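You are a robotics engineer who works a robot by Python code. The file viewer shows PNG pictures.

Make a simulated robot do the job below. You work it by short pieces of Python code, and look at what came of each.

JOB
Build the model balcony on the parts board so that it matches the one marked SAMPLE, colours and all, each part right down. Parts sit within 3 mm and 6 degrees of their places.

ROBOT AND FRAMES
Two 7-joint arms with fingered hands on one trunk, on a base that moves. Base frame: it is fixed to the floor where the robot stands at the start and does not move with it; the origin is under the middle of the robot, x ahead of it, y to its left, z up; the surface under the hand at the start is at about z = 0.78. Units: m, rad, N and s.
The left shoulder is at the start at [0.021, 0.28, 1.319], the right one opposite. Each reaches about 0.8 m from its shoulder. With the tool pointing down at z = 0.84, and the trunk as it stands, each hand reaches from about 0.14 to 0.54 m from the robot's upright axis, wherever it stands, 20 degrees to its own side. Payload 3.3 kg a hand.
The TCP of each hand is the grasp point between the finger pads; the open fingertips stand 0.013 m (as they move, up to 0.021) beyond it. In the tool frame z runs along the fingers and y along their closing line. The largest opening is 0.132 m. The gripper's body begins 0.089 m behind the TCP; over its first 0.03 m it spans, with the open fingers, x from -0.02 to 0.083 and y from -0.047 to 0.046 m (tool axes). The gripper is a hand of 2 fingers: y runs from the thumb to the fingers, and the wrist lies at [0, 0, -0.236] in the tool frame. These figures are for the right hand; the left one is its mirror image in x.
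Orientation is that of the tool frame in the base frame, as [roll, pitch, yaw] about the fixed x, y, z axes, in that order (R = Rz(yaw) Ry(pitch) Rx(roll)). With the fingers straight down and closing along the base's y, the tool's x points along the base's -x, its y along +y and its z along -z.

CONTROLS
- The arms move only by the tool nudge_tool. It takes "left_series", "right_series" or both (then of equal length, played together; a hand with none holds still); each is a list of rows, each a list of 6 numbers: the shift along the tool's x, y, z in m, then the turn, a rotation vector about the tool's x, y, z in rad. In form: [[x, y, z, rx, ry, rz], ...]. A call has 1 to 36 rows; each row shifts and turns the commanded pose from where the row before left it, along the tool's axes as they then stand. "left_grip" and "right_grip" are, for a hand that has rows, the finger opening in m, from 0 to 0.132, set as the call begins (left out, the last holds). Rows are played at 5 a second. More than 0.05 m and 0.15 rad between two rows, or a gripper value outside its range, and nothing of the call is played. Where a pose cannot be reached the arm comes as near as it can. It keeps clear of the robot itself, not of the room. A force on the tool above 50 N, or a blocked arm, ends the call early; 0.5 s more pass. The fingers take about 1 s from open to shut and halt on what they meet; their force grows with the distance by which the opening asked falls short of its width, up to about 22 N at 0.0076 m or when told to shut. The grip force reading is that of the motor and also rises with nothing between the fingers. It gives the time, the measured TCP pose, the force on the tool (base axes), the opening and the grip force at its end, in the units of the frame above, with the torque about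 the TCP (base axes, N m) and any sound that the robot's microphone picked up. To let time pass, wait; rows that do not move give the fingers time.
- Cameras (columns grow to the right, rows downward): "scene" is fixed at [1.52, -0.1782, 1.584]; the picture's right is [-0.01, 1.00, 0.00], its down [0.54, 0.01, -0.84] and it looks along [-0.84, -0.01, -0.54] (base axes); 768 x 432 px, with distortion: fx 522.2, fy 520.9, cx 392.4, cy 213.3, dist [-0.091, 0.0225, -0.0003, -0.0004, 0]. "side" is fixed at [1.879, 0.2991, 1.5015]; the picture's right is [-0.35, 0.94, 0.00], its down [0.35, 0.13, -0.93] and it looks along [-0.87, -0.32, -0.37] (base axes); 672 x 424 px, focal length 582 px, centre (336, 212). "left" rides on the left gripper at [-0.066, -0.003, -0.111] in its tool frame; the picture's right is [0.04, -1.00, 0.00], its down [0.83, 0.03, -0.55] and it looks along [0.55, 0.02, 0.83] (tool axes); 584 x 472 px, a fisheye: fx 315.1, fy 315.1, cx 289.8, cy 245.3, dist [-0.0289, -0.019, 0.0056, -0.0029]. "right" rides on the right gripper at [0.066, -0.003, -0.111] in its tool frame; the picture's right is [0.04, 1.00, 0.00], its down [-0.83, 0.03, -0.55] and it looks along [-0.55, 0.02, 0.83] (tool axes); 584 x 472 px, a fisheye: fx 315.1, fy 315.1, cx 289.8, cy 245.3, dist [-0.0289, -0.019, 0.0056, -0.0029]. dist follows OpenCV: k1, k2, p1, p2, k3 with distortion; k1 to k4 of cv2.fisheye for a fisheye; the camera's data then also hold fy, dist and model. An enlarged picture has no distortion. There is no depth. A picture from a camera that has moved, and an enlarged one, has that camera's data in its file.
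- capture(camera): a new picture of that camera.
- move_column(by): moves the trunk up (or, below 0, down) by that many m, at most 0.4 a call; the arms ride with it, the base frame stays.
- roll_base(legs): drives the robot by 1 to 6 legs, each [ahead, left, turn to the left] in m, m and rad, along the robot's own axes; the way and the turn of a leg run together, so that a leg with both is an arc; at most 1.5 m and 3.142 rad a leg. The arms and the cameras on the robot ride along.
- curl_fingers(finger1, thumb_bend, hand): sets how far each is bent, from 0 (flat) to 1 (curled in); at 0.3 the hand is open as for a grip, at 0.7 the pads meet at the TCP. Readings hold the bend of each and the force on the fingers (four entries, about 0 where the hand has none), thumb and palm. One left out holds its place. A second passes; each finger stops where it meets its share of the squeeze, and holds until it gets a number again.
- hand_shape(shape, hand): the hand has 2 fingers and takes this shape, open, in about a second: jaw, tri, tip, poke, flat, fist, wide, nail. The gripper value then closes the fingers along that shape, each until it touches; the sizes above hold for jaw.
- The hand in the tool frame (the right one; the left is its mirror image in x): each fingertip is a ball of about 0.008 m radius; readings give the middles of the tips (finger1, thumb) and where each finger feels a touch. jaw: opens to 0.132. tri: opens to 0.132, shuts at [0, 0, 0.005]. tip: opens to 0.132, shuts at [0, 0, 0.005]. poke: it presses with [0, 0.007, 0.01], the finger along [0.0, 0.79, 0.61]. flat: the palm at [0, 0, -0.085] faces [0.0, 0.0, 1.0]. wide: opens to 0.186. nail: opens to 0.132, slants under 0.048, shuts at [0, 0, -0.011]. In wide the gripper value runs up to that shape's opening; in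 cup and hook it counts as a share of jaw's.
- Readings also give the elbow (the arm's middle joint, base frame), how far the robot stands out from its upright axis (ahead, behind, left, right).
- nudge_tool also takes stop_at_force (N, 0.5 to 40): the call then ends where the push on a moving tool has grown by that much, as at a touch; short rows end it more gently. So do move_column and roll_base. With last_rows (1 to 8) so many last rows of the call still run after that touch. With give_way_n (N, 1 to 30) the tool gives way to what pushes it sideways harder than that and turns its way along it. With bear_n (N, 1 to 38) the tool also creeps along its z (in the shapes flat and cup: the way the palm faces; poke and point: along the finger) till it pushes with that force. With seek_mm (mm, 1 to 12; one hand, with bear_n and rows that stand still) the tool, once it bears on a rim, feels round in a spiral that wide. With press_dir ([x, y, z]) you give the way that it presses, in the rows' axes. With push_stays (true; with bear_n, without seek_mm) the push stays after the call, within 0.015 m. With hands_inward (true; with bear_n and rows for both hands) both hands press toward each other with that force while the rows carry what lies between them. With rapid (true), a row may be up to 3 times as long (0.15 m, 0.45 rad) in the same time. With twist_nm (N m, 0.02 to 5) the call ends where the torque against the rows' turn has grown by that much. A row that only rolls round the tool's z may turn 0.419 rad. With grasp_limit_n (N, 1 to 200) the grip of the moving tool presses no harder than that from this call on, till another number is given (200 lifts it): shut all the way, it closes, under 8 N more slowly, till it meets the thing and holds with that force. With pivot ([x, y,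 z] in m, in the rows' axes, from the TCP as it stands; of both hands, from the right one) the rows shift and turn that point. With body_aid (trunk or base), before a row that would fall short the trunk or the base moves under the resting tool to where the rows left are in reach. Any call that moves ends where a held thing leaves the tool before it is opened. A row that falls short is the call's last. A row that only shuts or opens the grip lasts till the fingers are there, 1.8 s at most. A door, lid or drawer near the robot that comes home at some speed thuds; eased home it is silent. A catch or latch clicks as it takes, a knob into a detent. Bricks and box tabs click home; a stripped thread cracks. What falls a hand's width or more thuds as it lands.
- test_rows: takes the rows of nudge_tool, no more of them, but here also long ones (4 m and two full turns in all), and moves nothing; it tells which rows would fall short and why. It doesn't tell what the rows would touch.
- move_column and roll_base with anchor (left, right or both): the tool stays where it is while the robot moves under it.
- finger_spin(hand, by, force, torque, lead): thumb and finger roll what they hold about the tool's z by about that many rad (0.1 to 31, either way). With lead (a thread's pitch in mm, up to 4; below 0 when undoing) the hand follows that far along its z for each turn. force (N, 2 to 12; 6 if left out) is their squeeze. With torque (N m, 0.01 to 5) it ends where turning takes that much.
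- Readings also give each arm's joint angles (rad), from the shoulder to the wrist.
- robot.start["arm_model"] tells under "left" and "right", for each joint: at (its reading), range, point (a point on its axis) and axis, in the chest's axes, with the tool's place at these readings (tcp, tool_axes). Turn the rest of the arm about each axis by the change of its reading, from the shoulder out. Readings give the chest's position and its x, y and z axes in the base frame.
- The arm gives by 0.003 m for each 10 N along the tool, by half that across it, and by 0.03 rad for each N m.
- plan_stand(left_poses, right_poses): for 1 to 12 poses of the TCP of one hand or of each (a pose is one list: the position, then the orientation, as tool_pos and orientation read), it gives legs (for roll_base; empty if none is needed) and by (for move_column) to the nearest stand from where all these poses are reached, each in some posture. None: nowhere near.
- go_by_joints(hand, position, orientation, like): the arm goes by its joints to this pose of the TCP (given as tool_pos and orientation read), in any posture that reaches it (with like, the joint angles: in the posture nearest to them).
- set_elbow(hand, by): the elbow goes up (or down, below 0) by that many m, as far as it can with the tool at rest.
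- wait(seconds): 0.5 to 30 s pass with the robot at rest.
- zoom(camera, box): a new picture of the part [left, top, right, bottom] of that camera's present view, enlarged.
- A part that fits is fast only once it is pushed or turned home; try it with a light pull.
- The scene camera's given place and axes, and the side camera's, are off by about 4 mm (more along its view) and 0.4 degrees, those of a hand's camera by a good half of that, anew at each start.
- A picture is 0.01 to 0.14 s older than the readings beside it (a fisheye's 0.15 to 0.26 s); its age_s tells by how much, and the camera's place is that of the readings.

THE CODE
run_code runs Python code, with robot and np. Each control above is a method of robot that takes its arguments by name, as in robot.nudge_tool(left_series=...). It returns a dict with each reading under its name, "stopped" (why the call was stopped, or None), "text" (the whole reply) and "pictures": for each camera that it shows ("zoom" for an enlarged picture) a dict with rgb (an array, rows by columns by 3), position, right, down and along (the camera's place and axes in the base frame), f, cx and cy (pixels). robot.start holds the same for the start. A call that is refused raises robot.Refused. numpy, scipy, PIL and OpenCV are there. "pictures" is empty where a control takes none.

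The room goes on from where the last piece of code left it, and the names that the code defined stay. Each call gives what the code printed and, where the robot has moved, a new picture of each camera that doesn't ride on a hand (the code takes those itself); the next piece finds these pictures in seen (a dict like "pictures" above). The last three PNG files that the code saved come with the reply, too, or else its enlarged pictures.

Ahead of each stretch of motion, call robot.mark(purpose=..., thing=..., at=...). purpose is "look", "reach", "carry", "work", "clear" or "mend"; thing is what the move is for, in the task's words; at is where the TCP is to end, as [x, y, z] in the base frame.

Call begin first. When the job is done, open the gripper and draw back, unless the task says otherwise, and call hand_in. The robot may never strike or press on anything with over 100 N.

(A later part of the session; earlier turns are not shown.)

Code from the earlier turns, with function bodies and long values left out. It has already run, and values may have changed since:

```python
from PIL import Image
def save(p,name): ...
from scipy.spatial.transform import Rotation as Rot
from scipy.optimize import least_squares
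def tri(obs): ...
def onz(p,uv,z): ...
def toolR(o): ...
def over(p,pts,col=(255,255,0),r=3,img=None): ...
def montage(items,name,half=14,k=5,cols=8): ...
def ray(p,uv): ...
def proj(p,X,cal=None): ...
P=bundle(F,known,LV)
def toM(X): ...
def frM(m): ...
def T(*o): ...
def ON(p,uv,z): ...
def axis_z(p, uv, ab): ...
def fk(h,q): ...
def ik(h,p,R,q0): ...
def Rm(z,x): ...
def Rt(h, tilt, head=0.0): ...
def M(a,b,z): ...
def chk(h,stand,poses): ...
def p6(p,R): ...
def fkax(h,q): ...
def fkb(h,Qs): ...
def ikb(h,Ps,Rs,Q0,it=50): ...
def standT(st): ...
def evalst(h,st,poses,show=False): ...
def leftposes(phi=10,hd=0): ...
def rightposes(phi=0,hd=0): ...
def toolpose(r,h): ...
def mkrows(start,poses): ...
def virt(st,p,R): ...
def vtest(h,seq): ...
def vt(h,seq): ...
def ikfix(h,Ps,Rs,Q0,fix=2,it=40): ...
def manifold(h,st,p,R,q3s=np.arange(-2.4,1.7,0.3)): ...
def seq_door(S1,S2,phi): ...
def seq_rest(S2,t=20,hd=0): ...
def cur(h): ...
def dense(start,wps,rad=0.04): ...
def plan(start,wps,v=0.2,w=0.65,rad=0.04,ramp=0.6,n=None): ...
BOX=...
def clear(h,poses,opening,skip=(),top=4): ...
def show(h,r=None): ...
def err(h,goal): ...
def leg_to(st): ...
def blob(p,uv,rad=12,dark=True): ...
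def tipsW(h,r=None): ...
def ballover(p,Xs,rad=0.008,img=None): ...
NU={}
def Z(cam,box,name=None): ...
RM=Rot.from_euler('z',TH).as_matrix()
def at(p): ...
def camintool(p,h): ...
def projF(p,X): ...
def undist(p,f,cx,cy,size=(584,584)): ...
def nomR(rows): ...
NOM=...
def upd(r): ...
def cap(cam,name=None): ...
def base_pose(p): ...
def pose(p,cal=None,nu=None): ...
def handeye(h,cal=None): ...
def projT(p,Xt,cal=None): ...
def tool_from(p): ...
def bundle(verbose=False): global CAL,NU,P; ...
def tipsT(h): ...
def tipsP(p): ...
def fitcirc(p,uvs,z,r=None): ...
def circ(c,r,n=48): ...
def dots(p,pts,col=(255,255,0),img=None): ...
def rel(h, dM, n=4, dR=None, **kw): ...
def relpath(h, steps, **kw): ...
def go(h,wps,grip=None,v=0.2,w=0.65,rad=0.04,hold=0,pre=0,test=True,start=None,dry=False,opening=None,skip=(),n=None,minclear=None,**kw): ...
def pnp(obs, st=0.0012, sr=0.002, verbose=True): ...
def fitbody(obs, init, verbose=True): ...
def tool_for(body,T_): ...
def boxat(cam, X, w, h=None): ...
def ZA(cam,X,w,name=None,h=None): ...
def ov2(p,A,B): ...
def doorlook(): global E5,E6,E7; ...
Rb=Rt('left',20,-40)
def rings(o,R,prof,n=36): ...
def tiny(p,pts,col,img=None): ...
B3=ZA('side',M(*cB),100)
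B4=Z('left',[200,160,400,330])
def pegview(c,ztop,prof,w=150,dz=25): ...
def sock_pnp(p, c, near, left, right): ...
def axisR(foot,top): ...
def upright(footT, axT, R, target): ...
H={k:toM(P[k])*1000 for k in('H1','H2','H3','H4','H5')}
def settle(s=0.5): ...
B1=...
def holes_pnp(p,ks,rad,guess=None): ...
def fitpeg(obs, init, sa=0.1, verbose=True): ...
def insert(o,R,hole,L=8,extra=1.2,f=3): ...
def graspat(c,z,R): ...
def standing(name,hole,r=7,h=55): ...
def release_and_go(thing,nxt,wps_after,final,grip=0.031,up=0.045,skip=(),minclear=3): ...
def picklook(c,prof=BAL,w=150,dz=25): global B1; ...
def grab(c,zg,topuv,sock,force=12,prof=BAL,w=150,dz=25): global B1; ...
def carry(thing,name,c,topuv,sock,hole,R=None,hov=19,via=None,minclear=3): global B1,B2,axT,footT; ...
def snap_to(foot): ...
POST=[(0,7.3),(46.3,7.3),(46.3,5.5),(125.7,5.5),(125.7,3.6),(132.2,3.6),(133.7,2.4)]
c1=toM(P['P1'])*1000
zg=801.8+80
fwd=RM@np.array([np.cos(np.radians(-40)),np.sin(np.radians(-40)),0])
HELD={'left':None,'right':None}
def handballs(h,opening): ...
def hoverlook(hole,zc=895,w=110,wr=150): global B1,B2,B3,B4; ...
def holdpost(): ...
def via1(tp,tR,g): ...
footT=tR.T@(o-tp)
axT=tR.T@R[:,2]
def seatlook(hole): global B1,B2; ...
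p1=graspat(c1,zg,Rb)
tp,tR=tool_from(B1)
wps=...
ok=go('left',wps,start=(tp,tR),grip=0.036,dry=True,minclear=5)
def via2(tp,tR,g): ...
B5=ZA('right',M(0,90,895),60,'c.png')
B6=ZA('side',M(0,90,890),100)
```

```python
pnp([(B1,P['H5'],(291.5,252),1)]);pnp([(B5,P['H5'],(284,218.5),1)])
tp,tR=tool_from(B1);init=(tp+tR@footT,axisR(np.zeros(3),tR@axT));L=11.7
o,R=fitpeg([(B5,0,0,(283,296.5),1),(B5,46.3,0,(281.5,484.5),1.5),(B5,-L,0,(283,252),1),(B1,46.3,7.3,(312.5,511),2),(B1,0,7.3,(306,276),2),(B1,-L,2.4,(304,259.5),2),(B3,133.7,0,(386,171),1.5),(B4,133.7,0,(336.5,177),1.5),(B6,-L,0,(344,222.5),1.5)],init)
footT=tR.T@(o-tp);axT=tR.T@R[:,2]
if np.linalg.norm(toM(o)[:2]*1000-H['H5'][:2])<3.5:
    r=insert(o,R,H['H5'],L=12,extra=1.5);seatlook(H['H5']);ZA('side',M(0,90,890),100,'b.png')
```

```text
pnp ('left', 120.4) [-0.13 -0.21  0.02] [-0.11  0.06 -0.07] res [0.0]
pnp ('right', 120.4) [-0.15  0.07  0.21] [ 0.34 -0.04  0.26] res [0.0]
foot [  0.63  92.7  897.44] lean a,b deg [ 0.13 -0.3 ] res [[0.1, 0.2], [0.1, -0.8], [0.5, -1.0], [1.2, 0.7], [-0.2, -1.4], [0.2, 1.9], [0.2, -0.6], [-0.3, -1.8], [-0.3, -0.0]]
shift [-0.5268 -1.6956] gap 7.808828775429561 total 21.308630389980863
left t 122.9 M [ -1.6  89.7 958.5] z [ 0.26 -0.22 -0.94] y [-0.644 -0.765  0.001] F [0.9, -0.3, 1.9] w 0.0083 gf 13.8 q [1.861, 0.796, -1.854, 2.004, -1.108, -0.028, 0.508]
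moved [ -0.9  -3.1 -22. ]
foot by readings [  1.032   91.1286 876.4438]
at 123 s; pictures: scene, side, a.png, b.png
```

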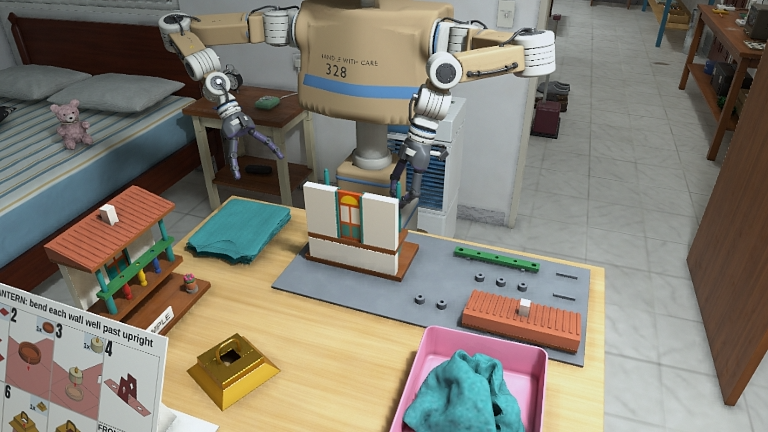

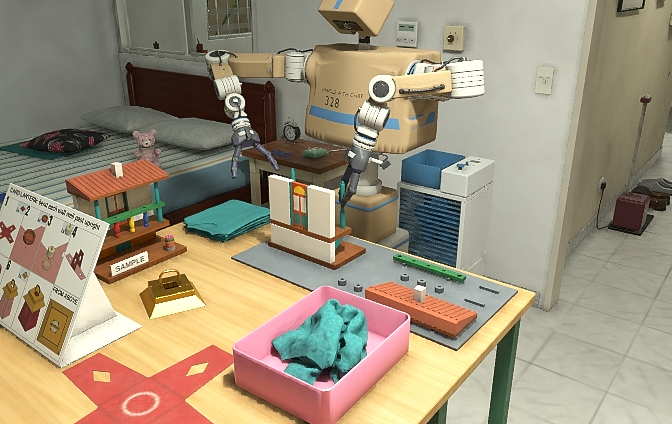

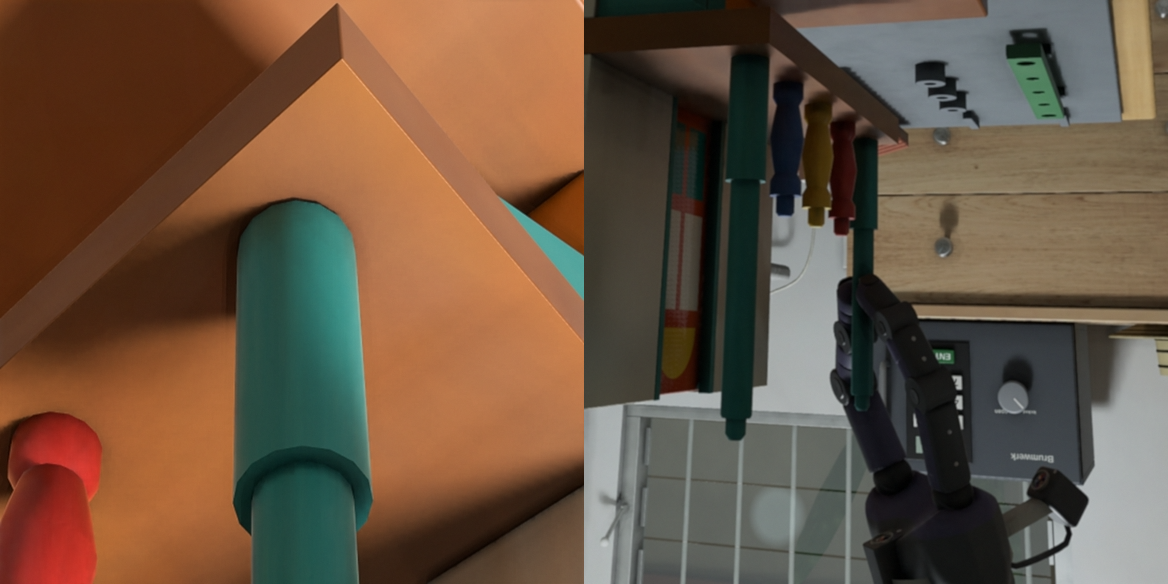

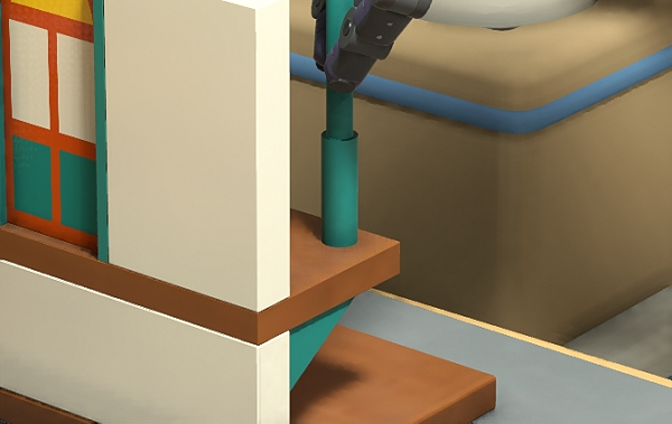

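```python
HELD['left']=None;snap_to(P['H5']);standing('postS2',H['H5'],6,134)
Rr=Rt('left',-10,-90);cr=toM(P['rh3'])*1000;print(cr,toM(P['rh1'])*1000,toM(P['rh5'])*1000)
pr=graspat(cr,cr[2]-5,Rr);tp,tR=tool_from(B1)
for k in ('red','yellow','blue','post1','post2'): BOX.pop(k,None)
BOX['sockets']=([-9,284,786],[14,407,802])
wps=[(tp-fwd*0.05+np.array([0,0,0.015]),tR,0.02),(M(-70,250,930),Rt('left',3,-75),0.06),(pr+np.array([0,0,0.055]),Rr,0.025),(pr+np.array([0,0,0.016]),Rr)]
ok=go('left',wps,start=(tp,tR),grip=0.038,dry=True,minclear=5)
rows=mkrows((tp,tR),ok+[(pr,Rr),(pr+np.array([0,0,0.1]),Rr),(M(-20,150,1040),Rr),(M(0,0.6,1035),Rr),(M(0,0.6,980),Rr),(M(0,0.6,931),Rr)]);t=robot.test_rows(left_series=rows)['text'];print(t)
print(clear('left',[(M(0,0.6,z),Rr) for z in range(931,1040,6)],0.028,top=7))
if ok and 'every row' in t:
    robot.mark(purpose='clear',thing='second post',at=at(wps[0][0]))
    r=upd(robot.nudge_tool(left_series=[[0.0]*6],left_grip=0.038))
    robot.mark(purpose='reach',thing='rail',at=at(pr))
    r=go('left',wps,start=(tp,tR),test=False);settle()
    G1=ZA('left',M(cr[0],cr[1]-20,cr[2]),260);G2=ZA('left',P['rh5'],90);
    print({k:np.round(proj(G1,P[k]),1).tolist() for k in('rh1','rh2','rh3','rh4')},proj(G2,P['rh5']))
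    Image.fromarray(np.hstack([ballover(G1,tipsP(G1)),G2['rgb']])).save('a.png');ZA('right',M(0,0,940),150,'b.png')
```

```text
[-72.413  321.0443 806.0863] [-72.5835 230.9576 806.0378] [-72.241 411.294 805.991]
13 rows; clear [('postS2', 9.2), ('rail', 10.3), ('board', 21.8), ('redS', 24.0)]
every row is in reach
left fingertips at the last pose, as now bent (base frame): [[0.469, -0.266, 0.925], [0.49, -0.273, 0.926]]
[('doorin', 0.7), ('yellowS', 6.5), ('wallA', 8.9), ('wallB', 23.2), ('redS', 31.7), ('blueS', 33.2), ('deck', 40.6)]
13 rows; clear [('postS2', 10.0), ('rail', 11.0), ('board', 21.8), ('redS', 23.9)]
left t 127.1 M [-74.2 320.6 821. ] z [ 0.002  0.172 -0.985] y [-1.     0.    -0.002] F [-0.2, 0.5, 0.5] w 0.0396 gf 0.0 q [1.693, 0.969, -2.187, 1.707, -1.155, -0.136, -0.85]
err mm [-1.5   0.04 -0.26] deg [-0.09 -0.09 -0.01]
{'rh1': [293.4, 496.2], 'rh2': [289.6, 367.3], 'rh3': [284.6, 206.0], 'rh4': [278.5, -2.1]} [289.0655 221.5094]
at 128 s; pictures: scene, side, a.png, b.png
```

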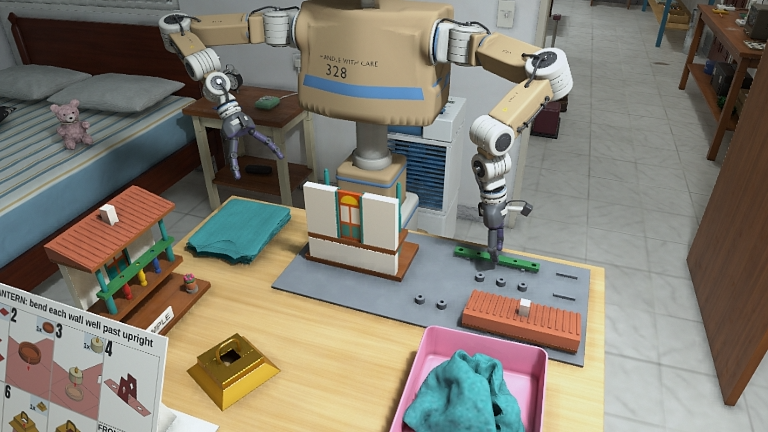

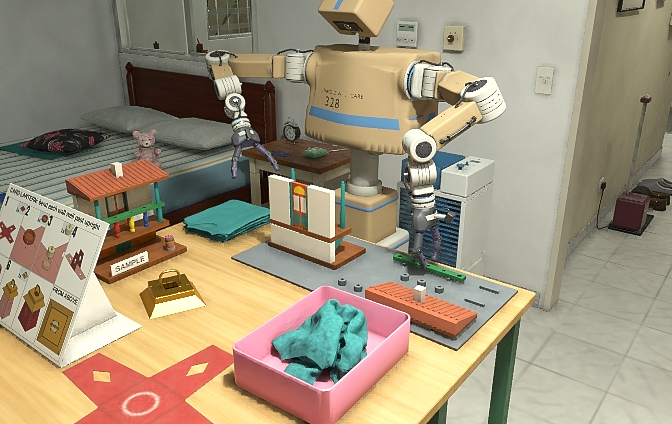

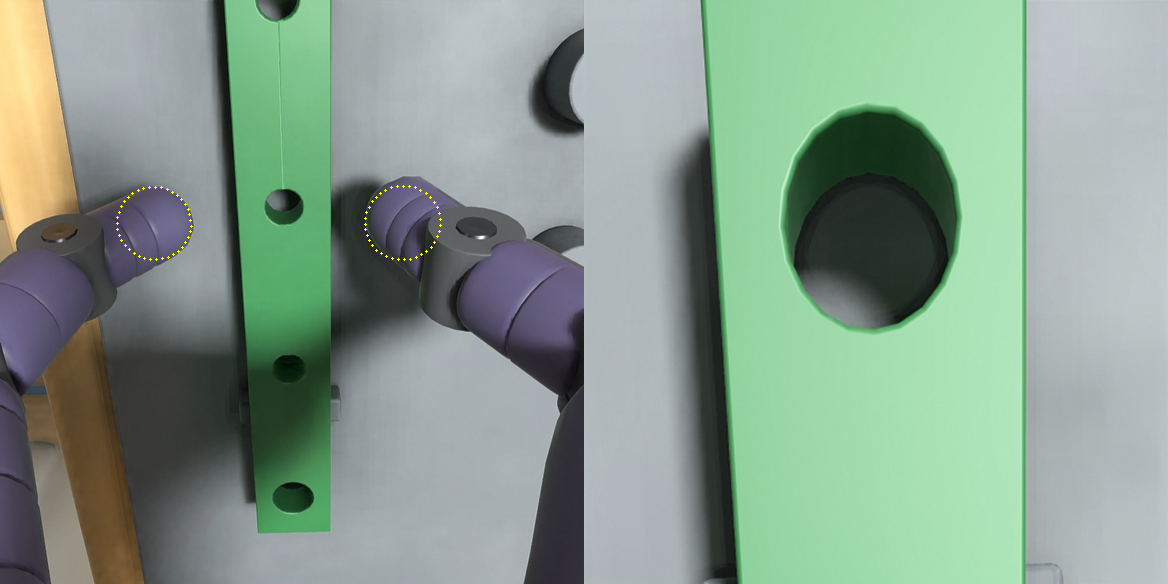

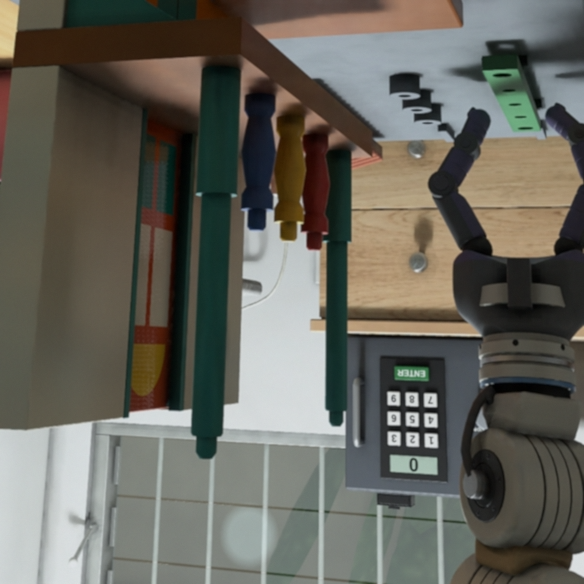

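```python
pnp([(G1,P['rh1'],(293,497.5),1),(G1,P['rh2'],(289,368.5),1),(G1,P['rh3'],(283.5,206.7),1),(G2,P['rh5'],(286.5,218),3)])
tp,tR=tool_from(G1)
Rr2=Rot.from_rotvec(RM@[0,np.radians(-2.5),0]).as_matrix()@Rr;print(Rr2[:,2]@RM)
pr=graspat(cr,801.0,Rr2)
r=go('left',[(pr,Rr2)],start=(tp,tR),v=0.04,hold=2,test=False,skip=('rail',))
r=upd(robot.nudge_tool(left_series=[[0]*6],left_grip=0.0,grasp_limit_n=18));show('left');print(r['left_finger forces'],r['left_fingertips'])
G1=ZA('left',M(cr[0],cr[1]-20,cr[2]),280);G2=ZA('right',M(*cr),60);print([np.round(toM(t)*1000,1) for t in tipsP(G1)])
print({k:np.round(proj(G1,P[k]),1).tolist() for k in('rh1','rh2','rh3','rh4')})
Image.fromarray(np.hstack([ballover(G1,tipsP(G1)),G2['rgb']])).save('a.png');ZA('scene',M(*cr),128,'b.png')
```

```text
pnp ('left', 127.6) [ 0.19 -0.02 -0.52] [ 0.03 -0.07 -0.07] res [0.2, 0.1, 0.4, 0.4]
[ 0.043   0.1736 -0.9839]
7 rows; clear [('board', 4.5), ('sockets', 20.6), ('roofF', 80.8), ('roofB', 133.0)]
left t 129.0 M [-72.4 321.7 804.8] z [ 0.037  0.174 -0.984] y [-0.999  0.001 -0.037] F [0.1, -0.4, 0.1] w 0.0396 gf 0.1 q [1.649, 0.981, -2.19, 1.714, -1.093, -0.195, -0.852]
err mm [ 0.52  1.18 -0.35] deg [ 0.03  0.38 -0.03]
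left t 130.5 M [-72.4 321.7 804.7] z [ 0.036  0.174 -0.984] y [-0.999 -0.001 -0.037] F [-0.3, 0.0, -0.1] w 0.0197 gf 17.7 q [1.649, 0.981, -2.19, 1.712, -1.093, -0.195, -0.852]
[11.3, 0.0, 0.0, 0.0, 11.2, 0.0] [[0.0002, 0.0152, 0.0054], [0.0002, -0.0184, 0.0035]]
[array([-87.1, 321.7, 799.3]), array([-53.6, 321.4, 802.4])]
{'rh1': [295.1, 469.6], 'rh2': [291.0, 350.3], 'rh3': [285.5, 197.7], 'rh4': [278.6, -4.5]}
at 131 s; pictures: scene, side, a.png, b.png
```

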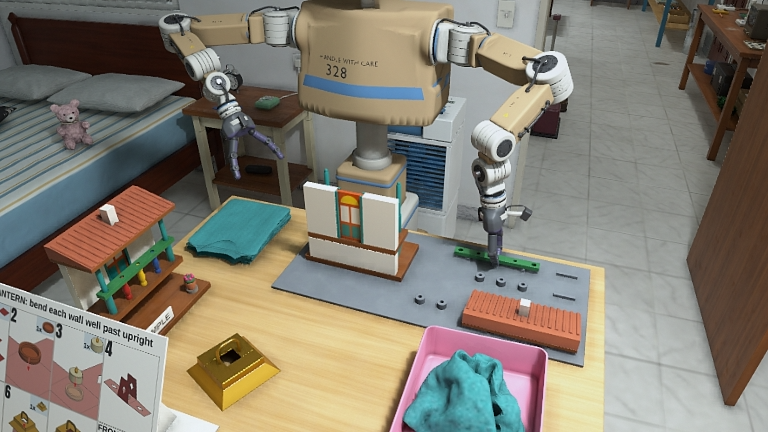

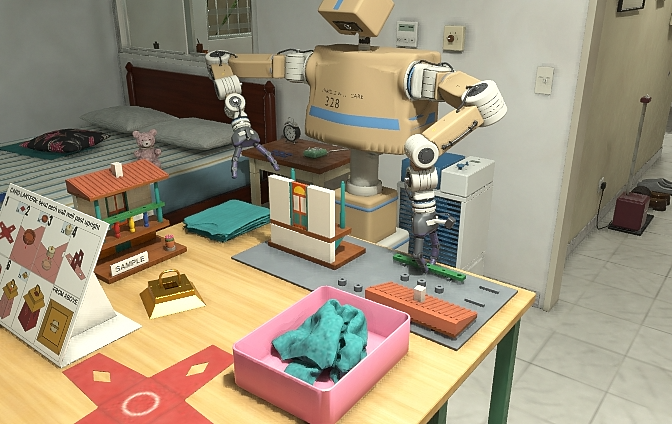

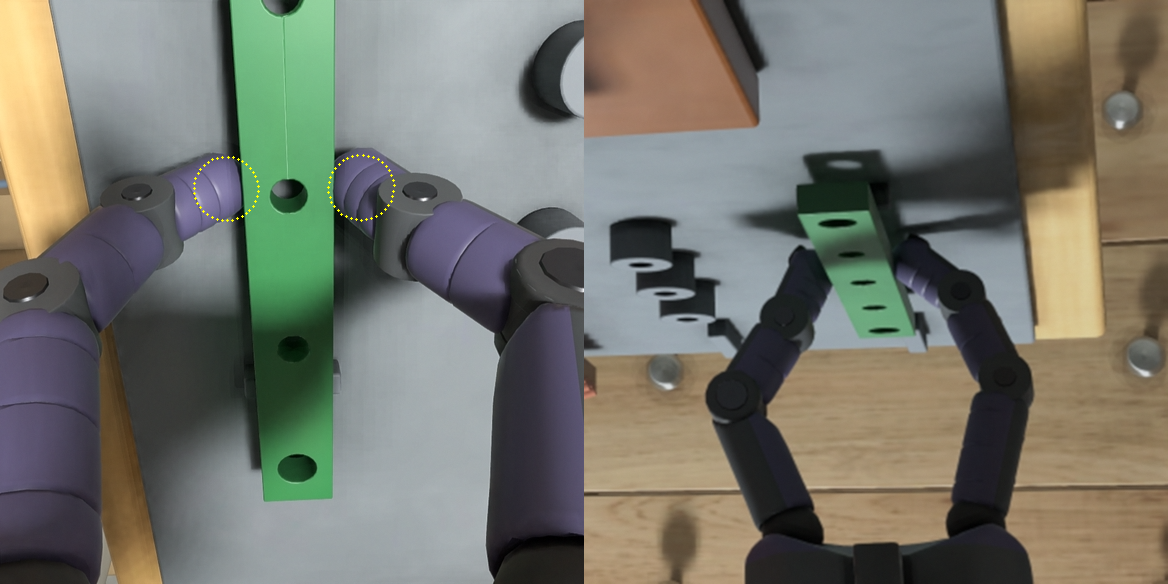

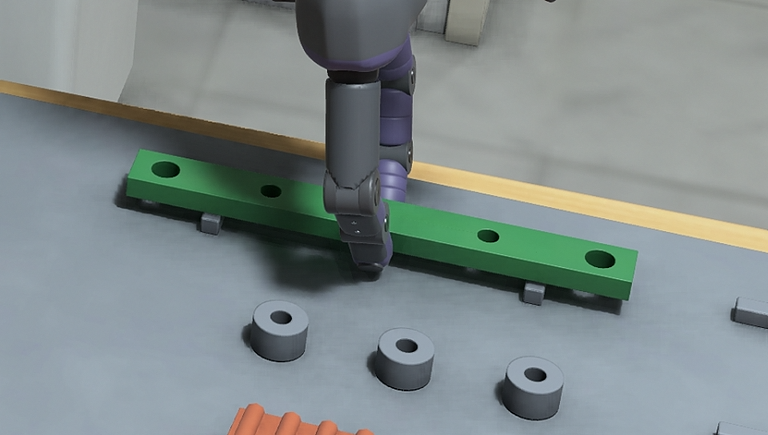

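```python
pnp([(G1,P['rh1'],(297,467.5),1),(G1,P['rh2'],(293,348.5),1),(G1,P['rh3'],(288.7,195.5),1)])
tp,tR=tool_from(G1);railT=(tR.T@(P['rh3']-tp),tR.T@RM@Rot.from_euler('z',-0.11,degrees=True).as_matrix())
T1=ZA('scene',M(0,0,1005),128);T2=ZA('side',M(0,0,1005),112);T3=ZA('right',M(0,0,1005),80)
Image.fromarray(np.hstack([T1['rgb'][:424],T2['rgb']])).save('a.png');save(T3,'b.png')
tops=np.array([M(*H['H1'][:2],1011.3),M(*H['H5'][:2],1011.3)])
for p in(T1,T2,T3): print(p['cam'],proj(p,tops))
HELD['left']=np.array([list(railT[0]+railT[1]@np.array([x,y,-0.005]))+[0.006] for x in(-0.006,0.006) for y in np.linspace(-0.097,0.097,25)])
g=tool_for((M(0,0.7,1011.3+10+7),RM),railT);BOX.pop('rail',None)
wps=[(tp+np.array([0,0,0.04]),tR,0.015),(M(-65,250,980),g[1],0.06),(M(-50,110,1052),g[1],0.05),(g[0]+RM@[-0.004,0.008,0.018],g[1],0.012),g]
poses=go('left',wps,start=(tp,tR),v=0.17,opening=0.02,dry=True)
```

```text
pnp ('left', 130.5) [-0.66 -0.36  0.29] [-0.27  0.21  0.24] res [0.2, 0.4, 0.5]
scene [[176.6582 165.8614]
 [609.3249 243.9577]]
side [[190.192  163.0875]
 [490.8127 239.1407]]
right [[149.9634 334.7821]
 [380.1853 275.7981]]
17 rows; clear [('postS1', 5.7), ('postS2', 5.7), ('board', 8.5), ('sockets', 28.9)]
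at 131 s; pictures: scene, side, a.png, b.png
```

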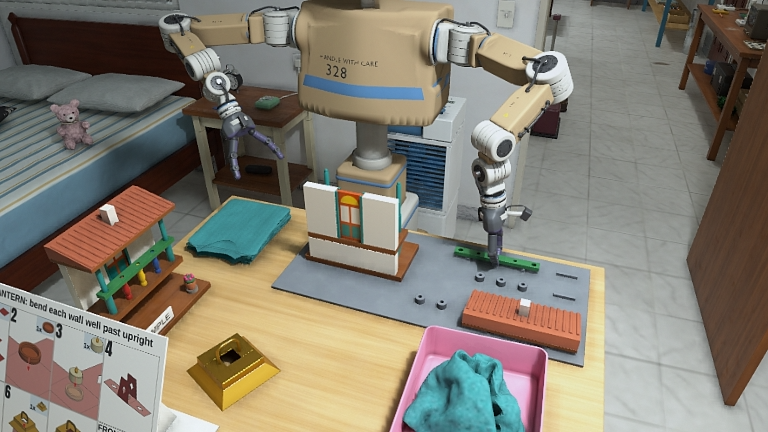

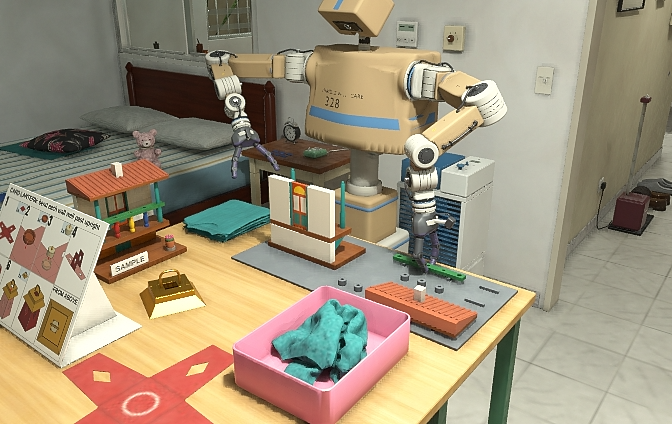

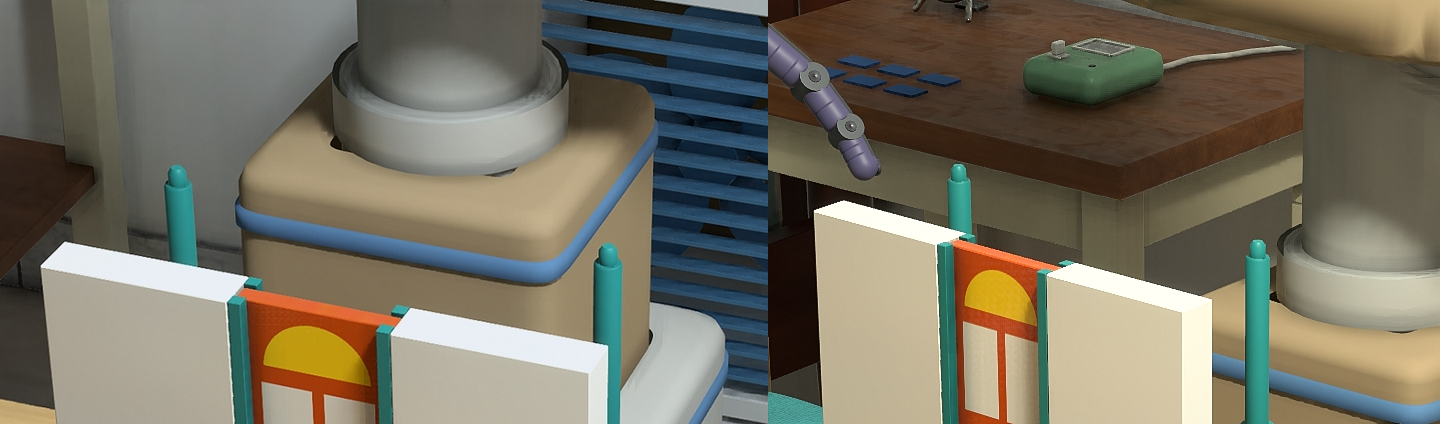

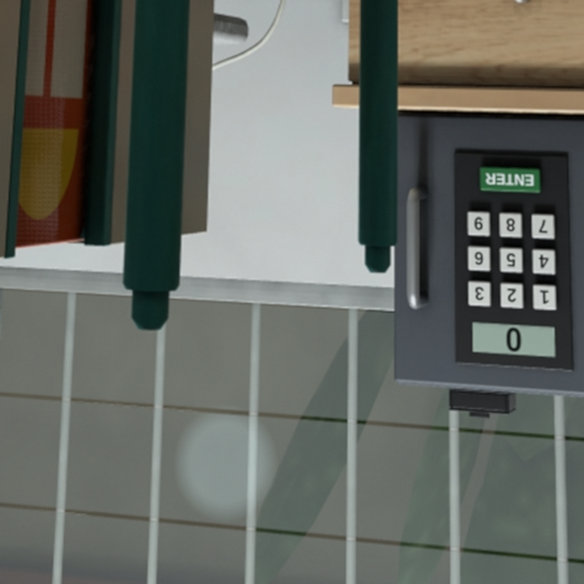

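```python
pt1=T((T1,(176.5,167.5)),(T2,(190.3,166)));pt2=T((T1,(608.3,246.5)),(T2,(489.8,241.5)));print(pt1,pt2)
robot.mark(purpose='carry',thing='rail',at=at(g[0]-np.array([0,0,0.0945])))
r=go('left',wps,start=(tp,tR),v=0.17,opening=0.02,test=False);settle()
def raillook():
    global G1,G2,T1,T2,T3
    tp,tR=cur('left');o=tp+tR@railT[0];R=tR@railT[1]
    G1=ZA('left',o+R@[0,-0.09,-0.01],80);G2=ZA('left',o+R@[0,0.09,-0.005],80)
    T1=ZA('scene',o-[0,0,0.01],128);T2=ZA('side',o-[0,0,0.01],112);T3=ZA('right',o-[0,0,0.01],80)
    Image.fromarray(np.hstack([T1['rgb'][:424],T2['rgb']])).save('a.png');Image.fromarray(np.hstack([G1['rgb'],G2['rgb']])).save('b.png');save(T3,'c.png')
    tp,tR=tool_from(G1);o=tp+tR@railT[0];R=tR@railT[1];print('rail',toM(o)*1000,np.degrees(Rot.from_matrix(RM.T@R).as_rotvec()))
    for p in(G1,G2,T1,T2,T3): print(p['cam'],'ends',np.round(proj(p,np.array([o+R@[0,y,0] for y in(-0.09,0.09)])),1).tolist(),'tops',np.round(proj(p,np.array([M(*pt1[0]),M(*pt2[0])])),1).tolist())
raillook()
```

```text
(array([  -1.3,  -90.4, 1009.6]), [0.2, 0.2]) (array([   0.3,   90.7, 1010.2]), [0.0, 0.0])
17 rows; clear [('postS1', 5.7), ('postS2', 5.7), ('board', 8.5), ('sockets', 28.9)]
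left t 134.4 M [  -2.8   -1.3 1027.3] z [ 0.043  0.177 -0.983] y [-0.999 -0.    -0.044] F [-0.1, 0.4, 0.0] w 0.0188 gf 18.0 q [2.204, -0.049, -2.168, 1.454, -1.227, 0.621, -0.194]
err mm [-2.38 -1.53 -0.43] deg [ 0.26 -0.38 -0.17]
rail [  -1.7966   -1.1898 1028.3105] [ 0.1466 -0.3247 -0.1986]
left ends [[301.2, 370.1], [214.3, -2293.5]] tops [[296.2, 205.3], [235.5, -2185.0]]
left ends [[387.2, 2610.9], [307.1, 154.9]] tops [[382.7, 2459.0], [326.7, 255.0]]
scene ends [[170.4, 157.2], [607.8, 233.8]] tops [[174.5, 200.6], [610.6, 279.9]]
side ends [[188.6, 154.0], [489.8, 227.1]] tops [[189.8, 192.4], [490.6, 268.6]]
right ends [[149.6, 371.3], [371.6, 284.3]] tops [[151.1, 265.9], [367.3, 212.9]]
at 135 s; pictures: scene, side, a.png, b.png, c.png
```

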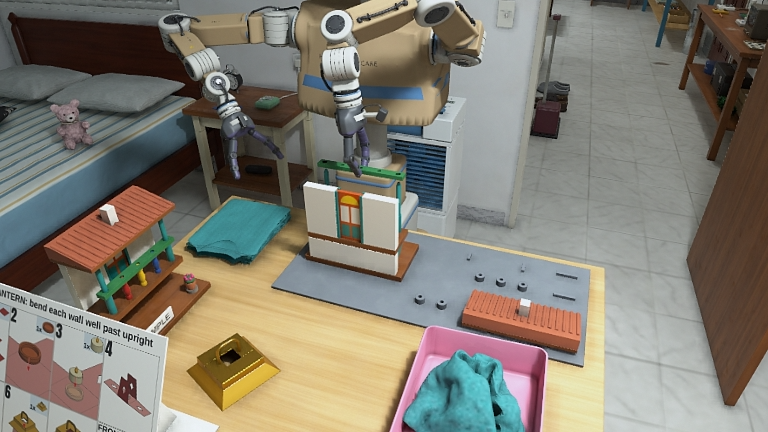

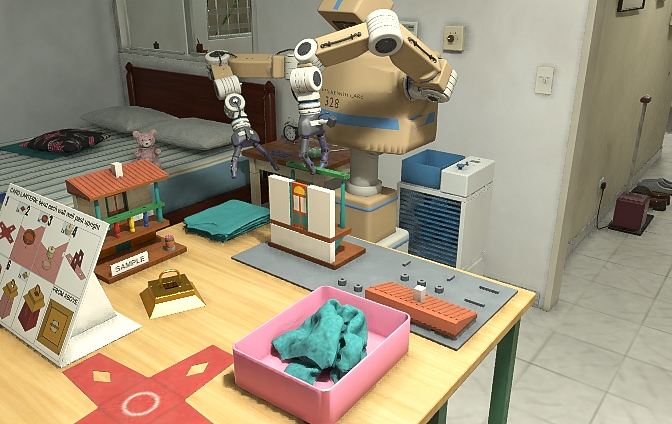

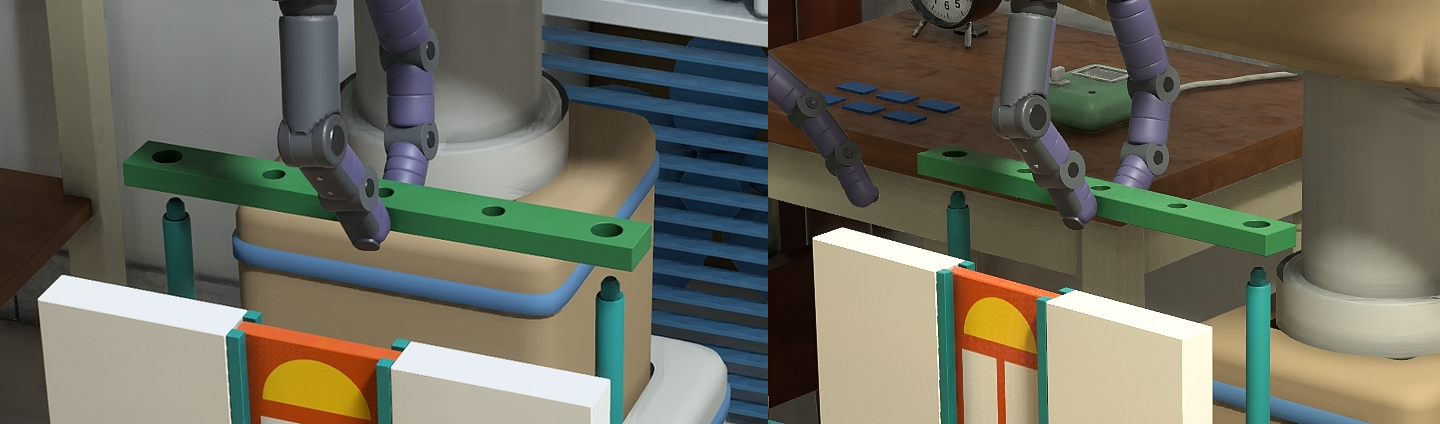

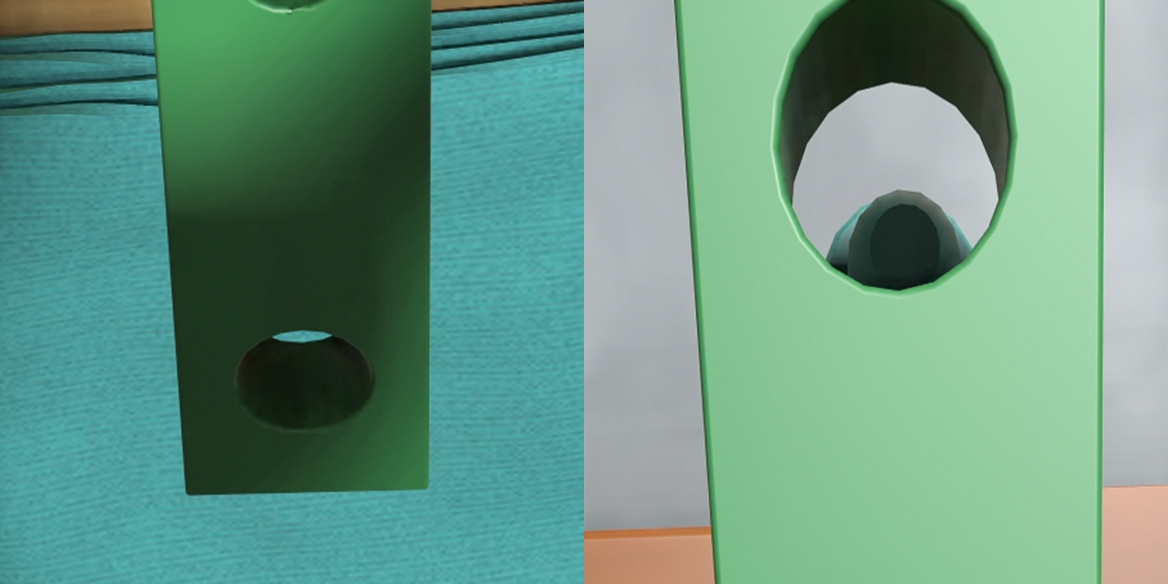

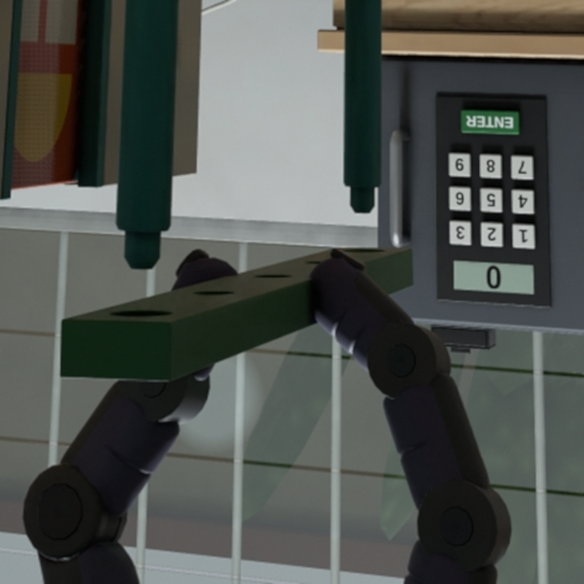

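```python
def joint(bobs,wobs,init,W0,sw=0.002,verbose=True):
    # bobs: (picture, body point, pixel, sigma); wobs: (picture, name, pixel, sigma) of still points W0 (name -> (point, sigma))
    names=list(W0);keys=sorted({(o[0]['cam'],o[0]['stop']) for o in bobs+wobs if o[0]['cam'] in NOM})
    def un(x):
        o,R=init[0]+x[:3],Rot.from_rotvec(x[3:6]).as_matrix()@init[1]
        W={n:W0[n][0]+x[6+3*i:9+3*i] for i,n in enumerate(names)};k0=6+3*len(names)
        return o,R,W,{k:x[k0+6*i:k0+6+6*i] for i,k in enumerate(keys)}
    def pj(p,X,nu):
        c,Rc=pose(p,None,nu);q=(X-c)@Rc;return q[:2]/q[2]*p['f']+[p['cx'],p['cy']]
    def res(x):
        o,R,W,nu=un(x);r=[x[:3]/0.01,x[3:6]/0.1]
        r+=[(W[n]-W0[n][0])/W0[n][1] for n in names]
        for k in keys: r+=[nu[k][:3]/0.001,nu[k][3:]/0.002]
        r+=[(pj(p,o+R@np.array(X),nu)-uv)/s for p,X,uv,s in bobs]+[(pj(p,W[n],nu)-uv)/s for p,n,uv,s in wobs]
        return np.concatenate(r)
    s=least_squares(res,np.zeros(6+3*len(names)+6*len(keys)),x_scale=0.001,loss='soft_l1',f_scale=2);o,R,W,nu=un(s.x);NU.update(nu)
    if verbose:
        print('body',np.round(toM(o)*1000,2),'rot',np.round(np.degrees(Rot.from_matrix(RM.T@R).as_rotvec()),2),{n:np.round(toM(W[n])*1000,2) for n in names})
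        print('res',[round(float(np.linalg.norm(pj(p,o+R@np.array(X),nu)-uv)),1) for p,X,uv,s_ in bobs],[round(float(np.linalg.norm(pj(p,W[n],nu)-uv)),1) for p,n,uv,s_ in wobs],{k:np.round(v*1000,1) for k,v in nu.items()})
    return o,R,W
RH=lambda i,z=0:[0,(i-3)*0.04508,z]
bobs=[(T1,RH(1),(167,157),.7),(T1,RH(2),(273.5,174.5),.7),(T1,RH(4),(493.3,211),.7),(T1,RH(5),(606,230.5),.7),(T2,RH(1),(186.5,154),.7),(T2,RH(4),(409.5,206),.7),(T2,RH(5),(488.5,224.5),.7),
(T3,RH(1,-0.01),(141,312.7),1),(T3,RH(2,-0.01),(215,292.7),1),(T3,RH(3,-0.01),(271.5,276),1.5),(T3,RH(5,-0.01),(362,250.5),2),(G1,RH(1),(305,380),2),(G2,RH(5),(310.5,140),3)]
wobs=[(T1,'t1',(174.5,200.6),.7),(T1,'t2',(610.6,279.9),.7),(T2,'t1',(189.8,192.4),.7),(T2,'t2',(490.6,268.6),.7),(T3,'t1',(141.5,268),1),(T3,'t2',(363.3,212),1),(G2,'t2',(321.5,243),3)]
montage([(p['cam'],p,uv) for p,X,uv,s in bobs+wobs if p['cam']!='left'],'a.png',half=22,k=3)
tp,tR=tool_from(G1);W0={'t1':(M(*H['H1'][:2],1010.7),0.0007),'t2':(M(*H['H5'][:2],1010.7),0.0007)}
o,R,W=joint(bobs,wobs,(tp+tR@railT[0],tR@railT[1]),W0)
for i,n in((1,'t1'),(5,'t2')): print(n,np.round((o+R@np.array(RH(i,-0.01))-W[n])@RM*1000,2))
```

```text
body [  -1.51   -1.98 1029.  ] rot [ 0.58 -2.78 -0.18] {'t1': array([  -0.11,  -89.59, 1010.3 ]), 't2': array([   0.1 ,   90.64, 1010.15])}
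res [0.8, 0.5, 0.7, 0.1, 0.3, 0.6, 0.6, 0.5, 1.1, 1.8, 2.1, 0.2, 0.5] [0.4, 0.2, 0.7, 0.1, 0.2, 0.1, 0.4] {('left', 134.9): array([-0.1, -0.5, -0.6, -0.1, -0.1, -0.2]), ('right', 134.9): array([-0.4,  0. ,  0.2, -0.3, -0.1,  1.7])}
t1 [-1.18 -2.44  7.8 ]
t2 [-0.87 -2.37  9.78]
at 135 s; pictures: a.png
```

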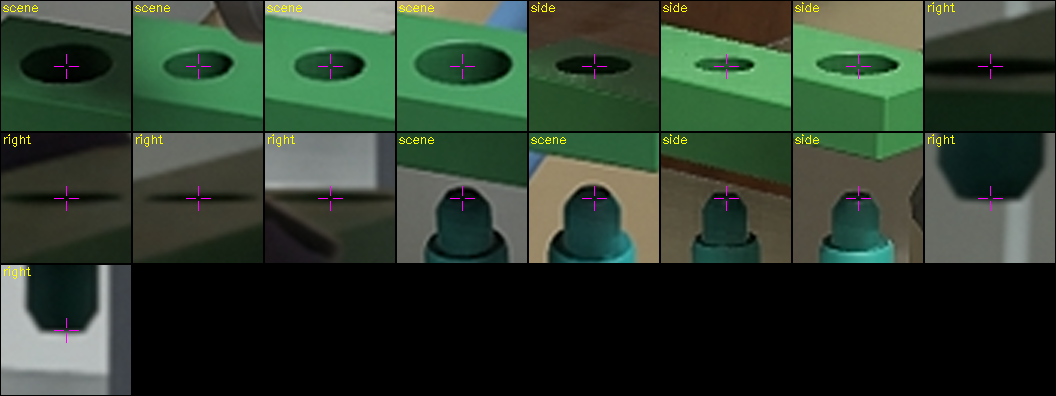

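```python
ye=-0.1013
bobs2=bobs+[(T3,[0.011,ye,-0.01],(62,319.5),1),(T3,[-0.011,ye,-0.01],(170.5,322.5),1),(T3,[0.011,ye,0],(61.5,376),1),(T3,[-0.011,ye,0],(169.5,379.5),1),(T1,[0.011,0.1013,0],(631.5,248.5),1),(T1,[0.011,0.1013,-0.01],(631,271),1),(T1,[-0.011,0.1013,0],(652,222.5),1),(T1,[0.011,ye,0],(123.5,163.5),1),(T1,[-0.011,ye,0],(148,141),1)]
o,R,W=joint(bobs2,wobs,(tp+tR@railT[0],tR@railT[1]),W0)
for i,n in((1,'t1'),(5,'t2')): print(n,np.round((o+R@np.array(RH(i,-0.01))-W[n])@RM*1000,2))
tp,tR=tool_from(G1);railT=(tR.T@(o-tp),tR.T@R)
mid=(W['t1']+W['t2'])/2;d=W['t2']-W['t1'];yaw=np.arctan2(-(d@RM)[0],(d@RM)[1]);print(toM(mid)*1000,np.degrees(yaw))
```

```text
body [  -1.09   -1.71 1029.24] rot [ 0.47 -2.02  0.11] {'t1': array([  -0.09,  -89.54, 1010.44]), 't2': array([   0.23,   90.8 , 1010.28])}
res [0.5, 0.5, 0.6, 0.7, 0.9, 0.6, 0.7, 3.5, 3.1, 0.9, 3.2, 1.4, 2.4, 1.5, 1.6, 0.6, 2.4, 6.0, 6.0, 7.4, 5.2, 6.1] [0.5, 0.4, 0.9, 0.3, 0.6, 0.2, 1.0] {('left', 134.9): array([ 0.2, -0.4, -0.4, -0.3, -0.2,  3.3]), ('right', 134.9): array([-1. , -0.1,  0.4, -0.4, -0.3,  0.8])}
t1 [-0.47 -2.24  8.07]
t2 [-1.16 -2.28  9.7 ]
[   0.0689    0.6293 1010.3609] -0.10152210190121767
at 135 s; pictures: none, as the robot has not moved
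```

```python
def joint(bobs,wobs,init,W0,dims=None,verbose=True):
    names=list(W0);keys=sorted({(o[0]['cam'],o[0]['stop']) for o in bobs+wobs if o[0]['cam'] in NOM});nd=0 if dims is None else len(dims[0]);k0=6+3*len(names)
    def un(x):
        o,R=init[0]+x[:3],Rot.from_rotvec(x[3:6]).as_matrix()@init[1]
        W={n:W0[n][0]+x[6+3*i:9+3*i] for i,n in enumerate(names)}
        return o,R,W,{k:x[k0+6*i:k0+6+6*i] for i,k in enumerate(keys)},(np.array(dims[0])+x[len(x)-nd:] if nd else None)
    def pj(p,X,nu):
        c,Rc=pose(p,None,nu);q=(X-c)@Rc;return q[:2]/q[2]*p['f']+[p['cx'],p['cy']]
    bp=lambda X,D:np.array(X(D) if callable(X) else X)
    def res(x):
        o,R,W,nu,D=un(x);r=[x[:3]/0.01,x[3:6]/0.1]
        if nd: r.append(x[len(x)-nd:]/np.array(dims[1]))
        r+=[(W[n]-W0[n][0])/W0[n][1] for n in names]
        for k in keys: r+=[nu[k][:3]/0.001,nu[k][3:]/0.002]
        r+=[(pj(p,o+R@bp(X,D),nu)-uv)/s for p,X,uv,s in bobs]+[(pj(p,W[n],nu)-uv)/s for p,n,uv,s in wobs]
        return np.concatenate(r)
    s=least_squares(res,np.zeros(k0+6*len(keys)+nd),x_scale=0.001,loss='soft_l1',f_scale=2);o,R,W,nu,D=un(s.x);NU.update(nu)
    if verbose:
        print('body',np.round(toM(o)*1000,2),'rot',np.round(np.degrees(Rot.from_matrix(RM.T@R).as_rotvec()),2),{n:np.round(toM(W[n])*1000,2) for n in names},'dims',None if D is None else np.round(D*1000,2))
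        print('res',[round(float(np.linalg.norm(pj(p,o+R@bp(X,D),nu)-uv)),1) for p,X,uv,s_ in bobs],[round(float(np.linalg.norm(pj(p,W[n],nu)-uv)),1) for p,n,uv,s_ in wobs],{k:np.round(v*1000,1) for k,v in nu.items()})
    return o,R,W,D
Cn=lambda sx,sy,sz:(lambda D:[sx*D[0],sy*D[1],-sz*D[2]])
Hb=lambda i:(lambda D:[0,(i-3)*0.04508,-D[2]])
bobs2=bobs[:7]+[(T3,Hb(1),(141,312.7),1),(T3,Hb(2),(215,292.7),1),(T3,Hb(3),(271.5,276),1.5),(T3,Hb(5),(362,250.5),2)]+bobs[11:]+[(T3,Cn(1,-1,1),(62,319.5),1),(T3,Cn(-1,-1,1),(170.5,322.5),1),(T3,Cn(1,-1,0),(61.5,376),1),(T3,Cn(-1,-1,0),(169.5,379.5),1),(T1,Cn(1,1,0),(631.5,248.5),1),(T1,Cn(1,1,1),(631,271),1),(T1,Cn(-1,1,0),(652,222.5),1),(T1,Cn(1,-1,0),(123.5,163.5),1),(T1,Cn(-1,-1,0),(148,141),1),(G1,Cn(-1,-1,0),(186,495),2),(G1,Cn(1,-1,0),(429,489),2)]
o,R,W,D=joint(bobs2,wobs,(tp+tR@railT[0],tR@railT[1]),W0,dims=([0.011,0.103,0.01],[0.002,0.003,0.002]))
for i,n in((1,'t1'),(5,'t2')): print(n,np.round((o+R@np.array(RH(i,-D[2]))-W[n])@RM*1000,2))
tp,tR=tool_from(G1);railT=(tR.T@(o-tp),tR.T@R);RD=D
mid=(W['t1']+W['t2'])/2;d=W['t2']-W['t1'];yaw=np.arctan2(-(d@RM)[0],(d@RM)[1]);print(toM(mid)*1000,np.degrees(yaw))
```

```text
body [  -1.54   -1.99 1028.99] rot [ 0.64 -2.25 -0.17] {'t1': array([  -0.09,  -89.55, 1010.43]), 't2': array([   0.08,   90.65, 1010.23])} dims [ 10.85 104.02   9.65]
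res [0.9, 0.6, 0.6, 0.3, 0.2, 0.7, 0.8, 0.8, 0.8, 2.1, 2.3, 1.3, 0.4, 0.3, 0.5, 1.0, 0.8, 0.3, 1.0, 1.9, 0.6, 0.3, 2.0, 1.1] [0.5, 0.4, 0.9, 0.3, 0.5, 0.6, 0.5] {('left', 134.9): array([-0.1, -0.5, -0.8,  0.3, -0.2,  0.1]), ('right', 134.9): array([-0.7, -0.3,  0.3, -0.1, -0.2,  1.7])}
t1 [-1.32 -2.49  7.9 ]
t2 [-1.   -2.37 10.14]
[  -0.0033    0.5509 1010.3266] -0.05286667484382103
at 135 s; pictures: none, as the robot has not moved
```

```python
K1=ZA('side',M(45,0,1075),64,'a.png');K2=ZA('right',M(45,0,1070),50,'b.png')
print(T((T1,(338,137)),(T2,(273.5,113))))
pts=[M(a,-10,1072) for a in range(40,66,5)];print(np.round(proj(K2,np.array(pts)),1))
Image.fromarray(over(K2,pts)).save('b.png')
```

```text
(array([  40.4,    0. , 1073.6]), [0.5, 0.5])
[[307.  301.1]
 [283.3 298.6]
 [259.8 296.1]
 [236.4 293.6]
 [213.1 291.1]
 [190.1 288.7]]
at 135 s; pictures: a.png, b.png
```

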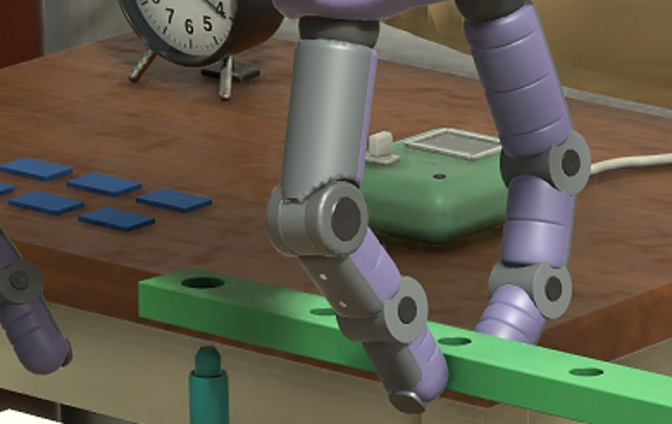

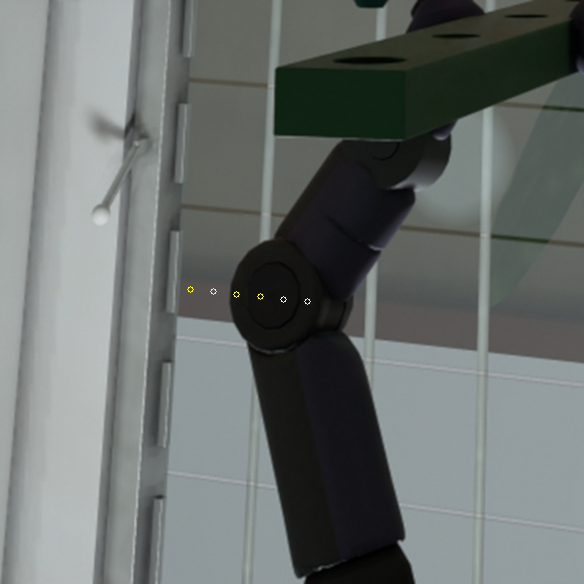

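```python
Rrail=RM@Rot.from_euler('z',yaw).as_matrix()
def railpose(zb): return tool_for((np.array([mid[0],mid[1],(zb)/1000+RD[2]]),Rrail),railT)
r=go('left',[(*railpose(1014.5),0.003),railpose(1006)],start=(tp,tR),v=0.025,hold=1,test=False,skip=('postS1','postS2'));settle()
raillook()
```

```text
7 rows; clear [('doorin', 29.7), ('wallA', 33.3), ('wallB', 35.4), ('yellowS', 68.3)]
left t 136.4 M [   1.1    1.  1014. ] z [ 0.006  0.165 -0.986] y [-1.    -0.01  -0.007] F [0.2, -1.0, -0.3] w 0.0188 gf 17.8 q [2.166, -0.045, -2.19, 1.415, -1.215, 0.639, -0.223]
err mm [1.71 0.6  0.36] deg [ 0.04 -0.22  0.44]
rail [   1.2754    1.527  1016.2266] [-0.0212 -0.1659  0.3418]
left ends [[283.8, 355.7], [198.3, -2298.7]] tops [[247.9, 310.7], [191.4, -2223.6]]
left ends [[367.7, 2618.7], [287.9, 143.1]] tops [[334.2, 2576.7], [281.5, 213.1]]
scene ends [[170.3, 157.3], [604.4, 233.6]] tops [[170.4, 168.0], [602.5, 246.6]]
side ends [[188.7, 154.4], [490.8, 229.2]] tops [[190.5, 165.6], [489.9, 241.5]]
right ends [[155.3, 354.2], [389.4, 286.9]] tops [[168.5, 318.1], [390.3, 263.8]]
at 137 s; pictures: scene, side, a.png, b.png, c.png
```

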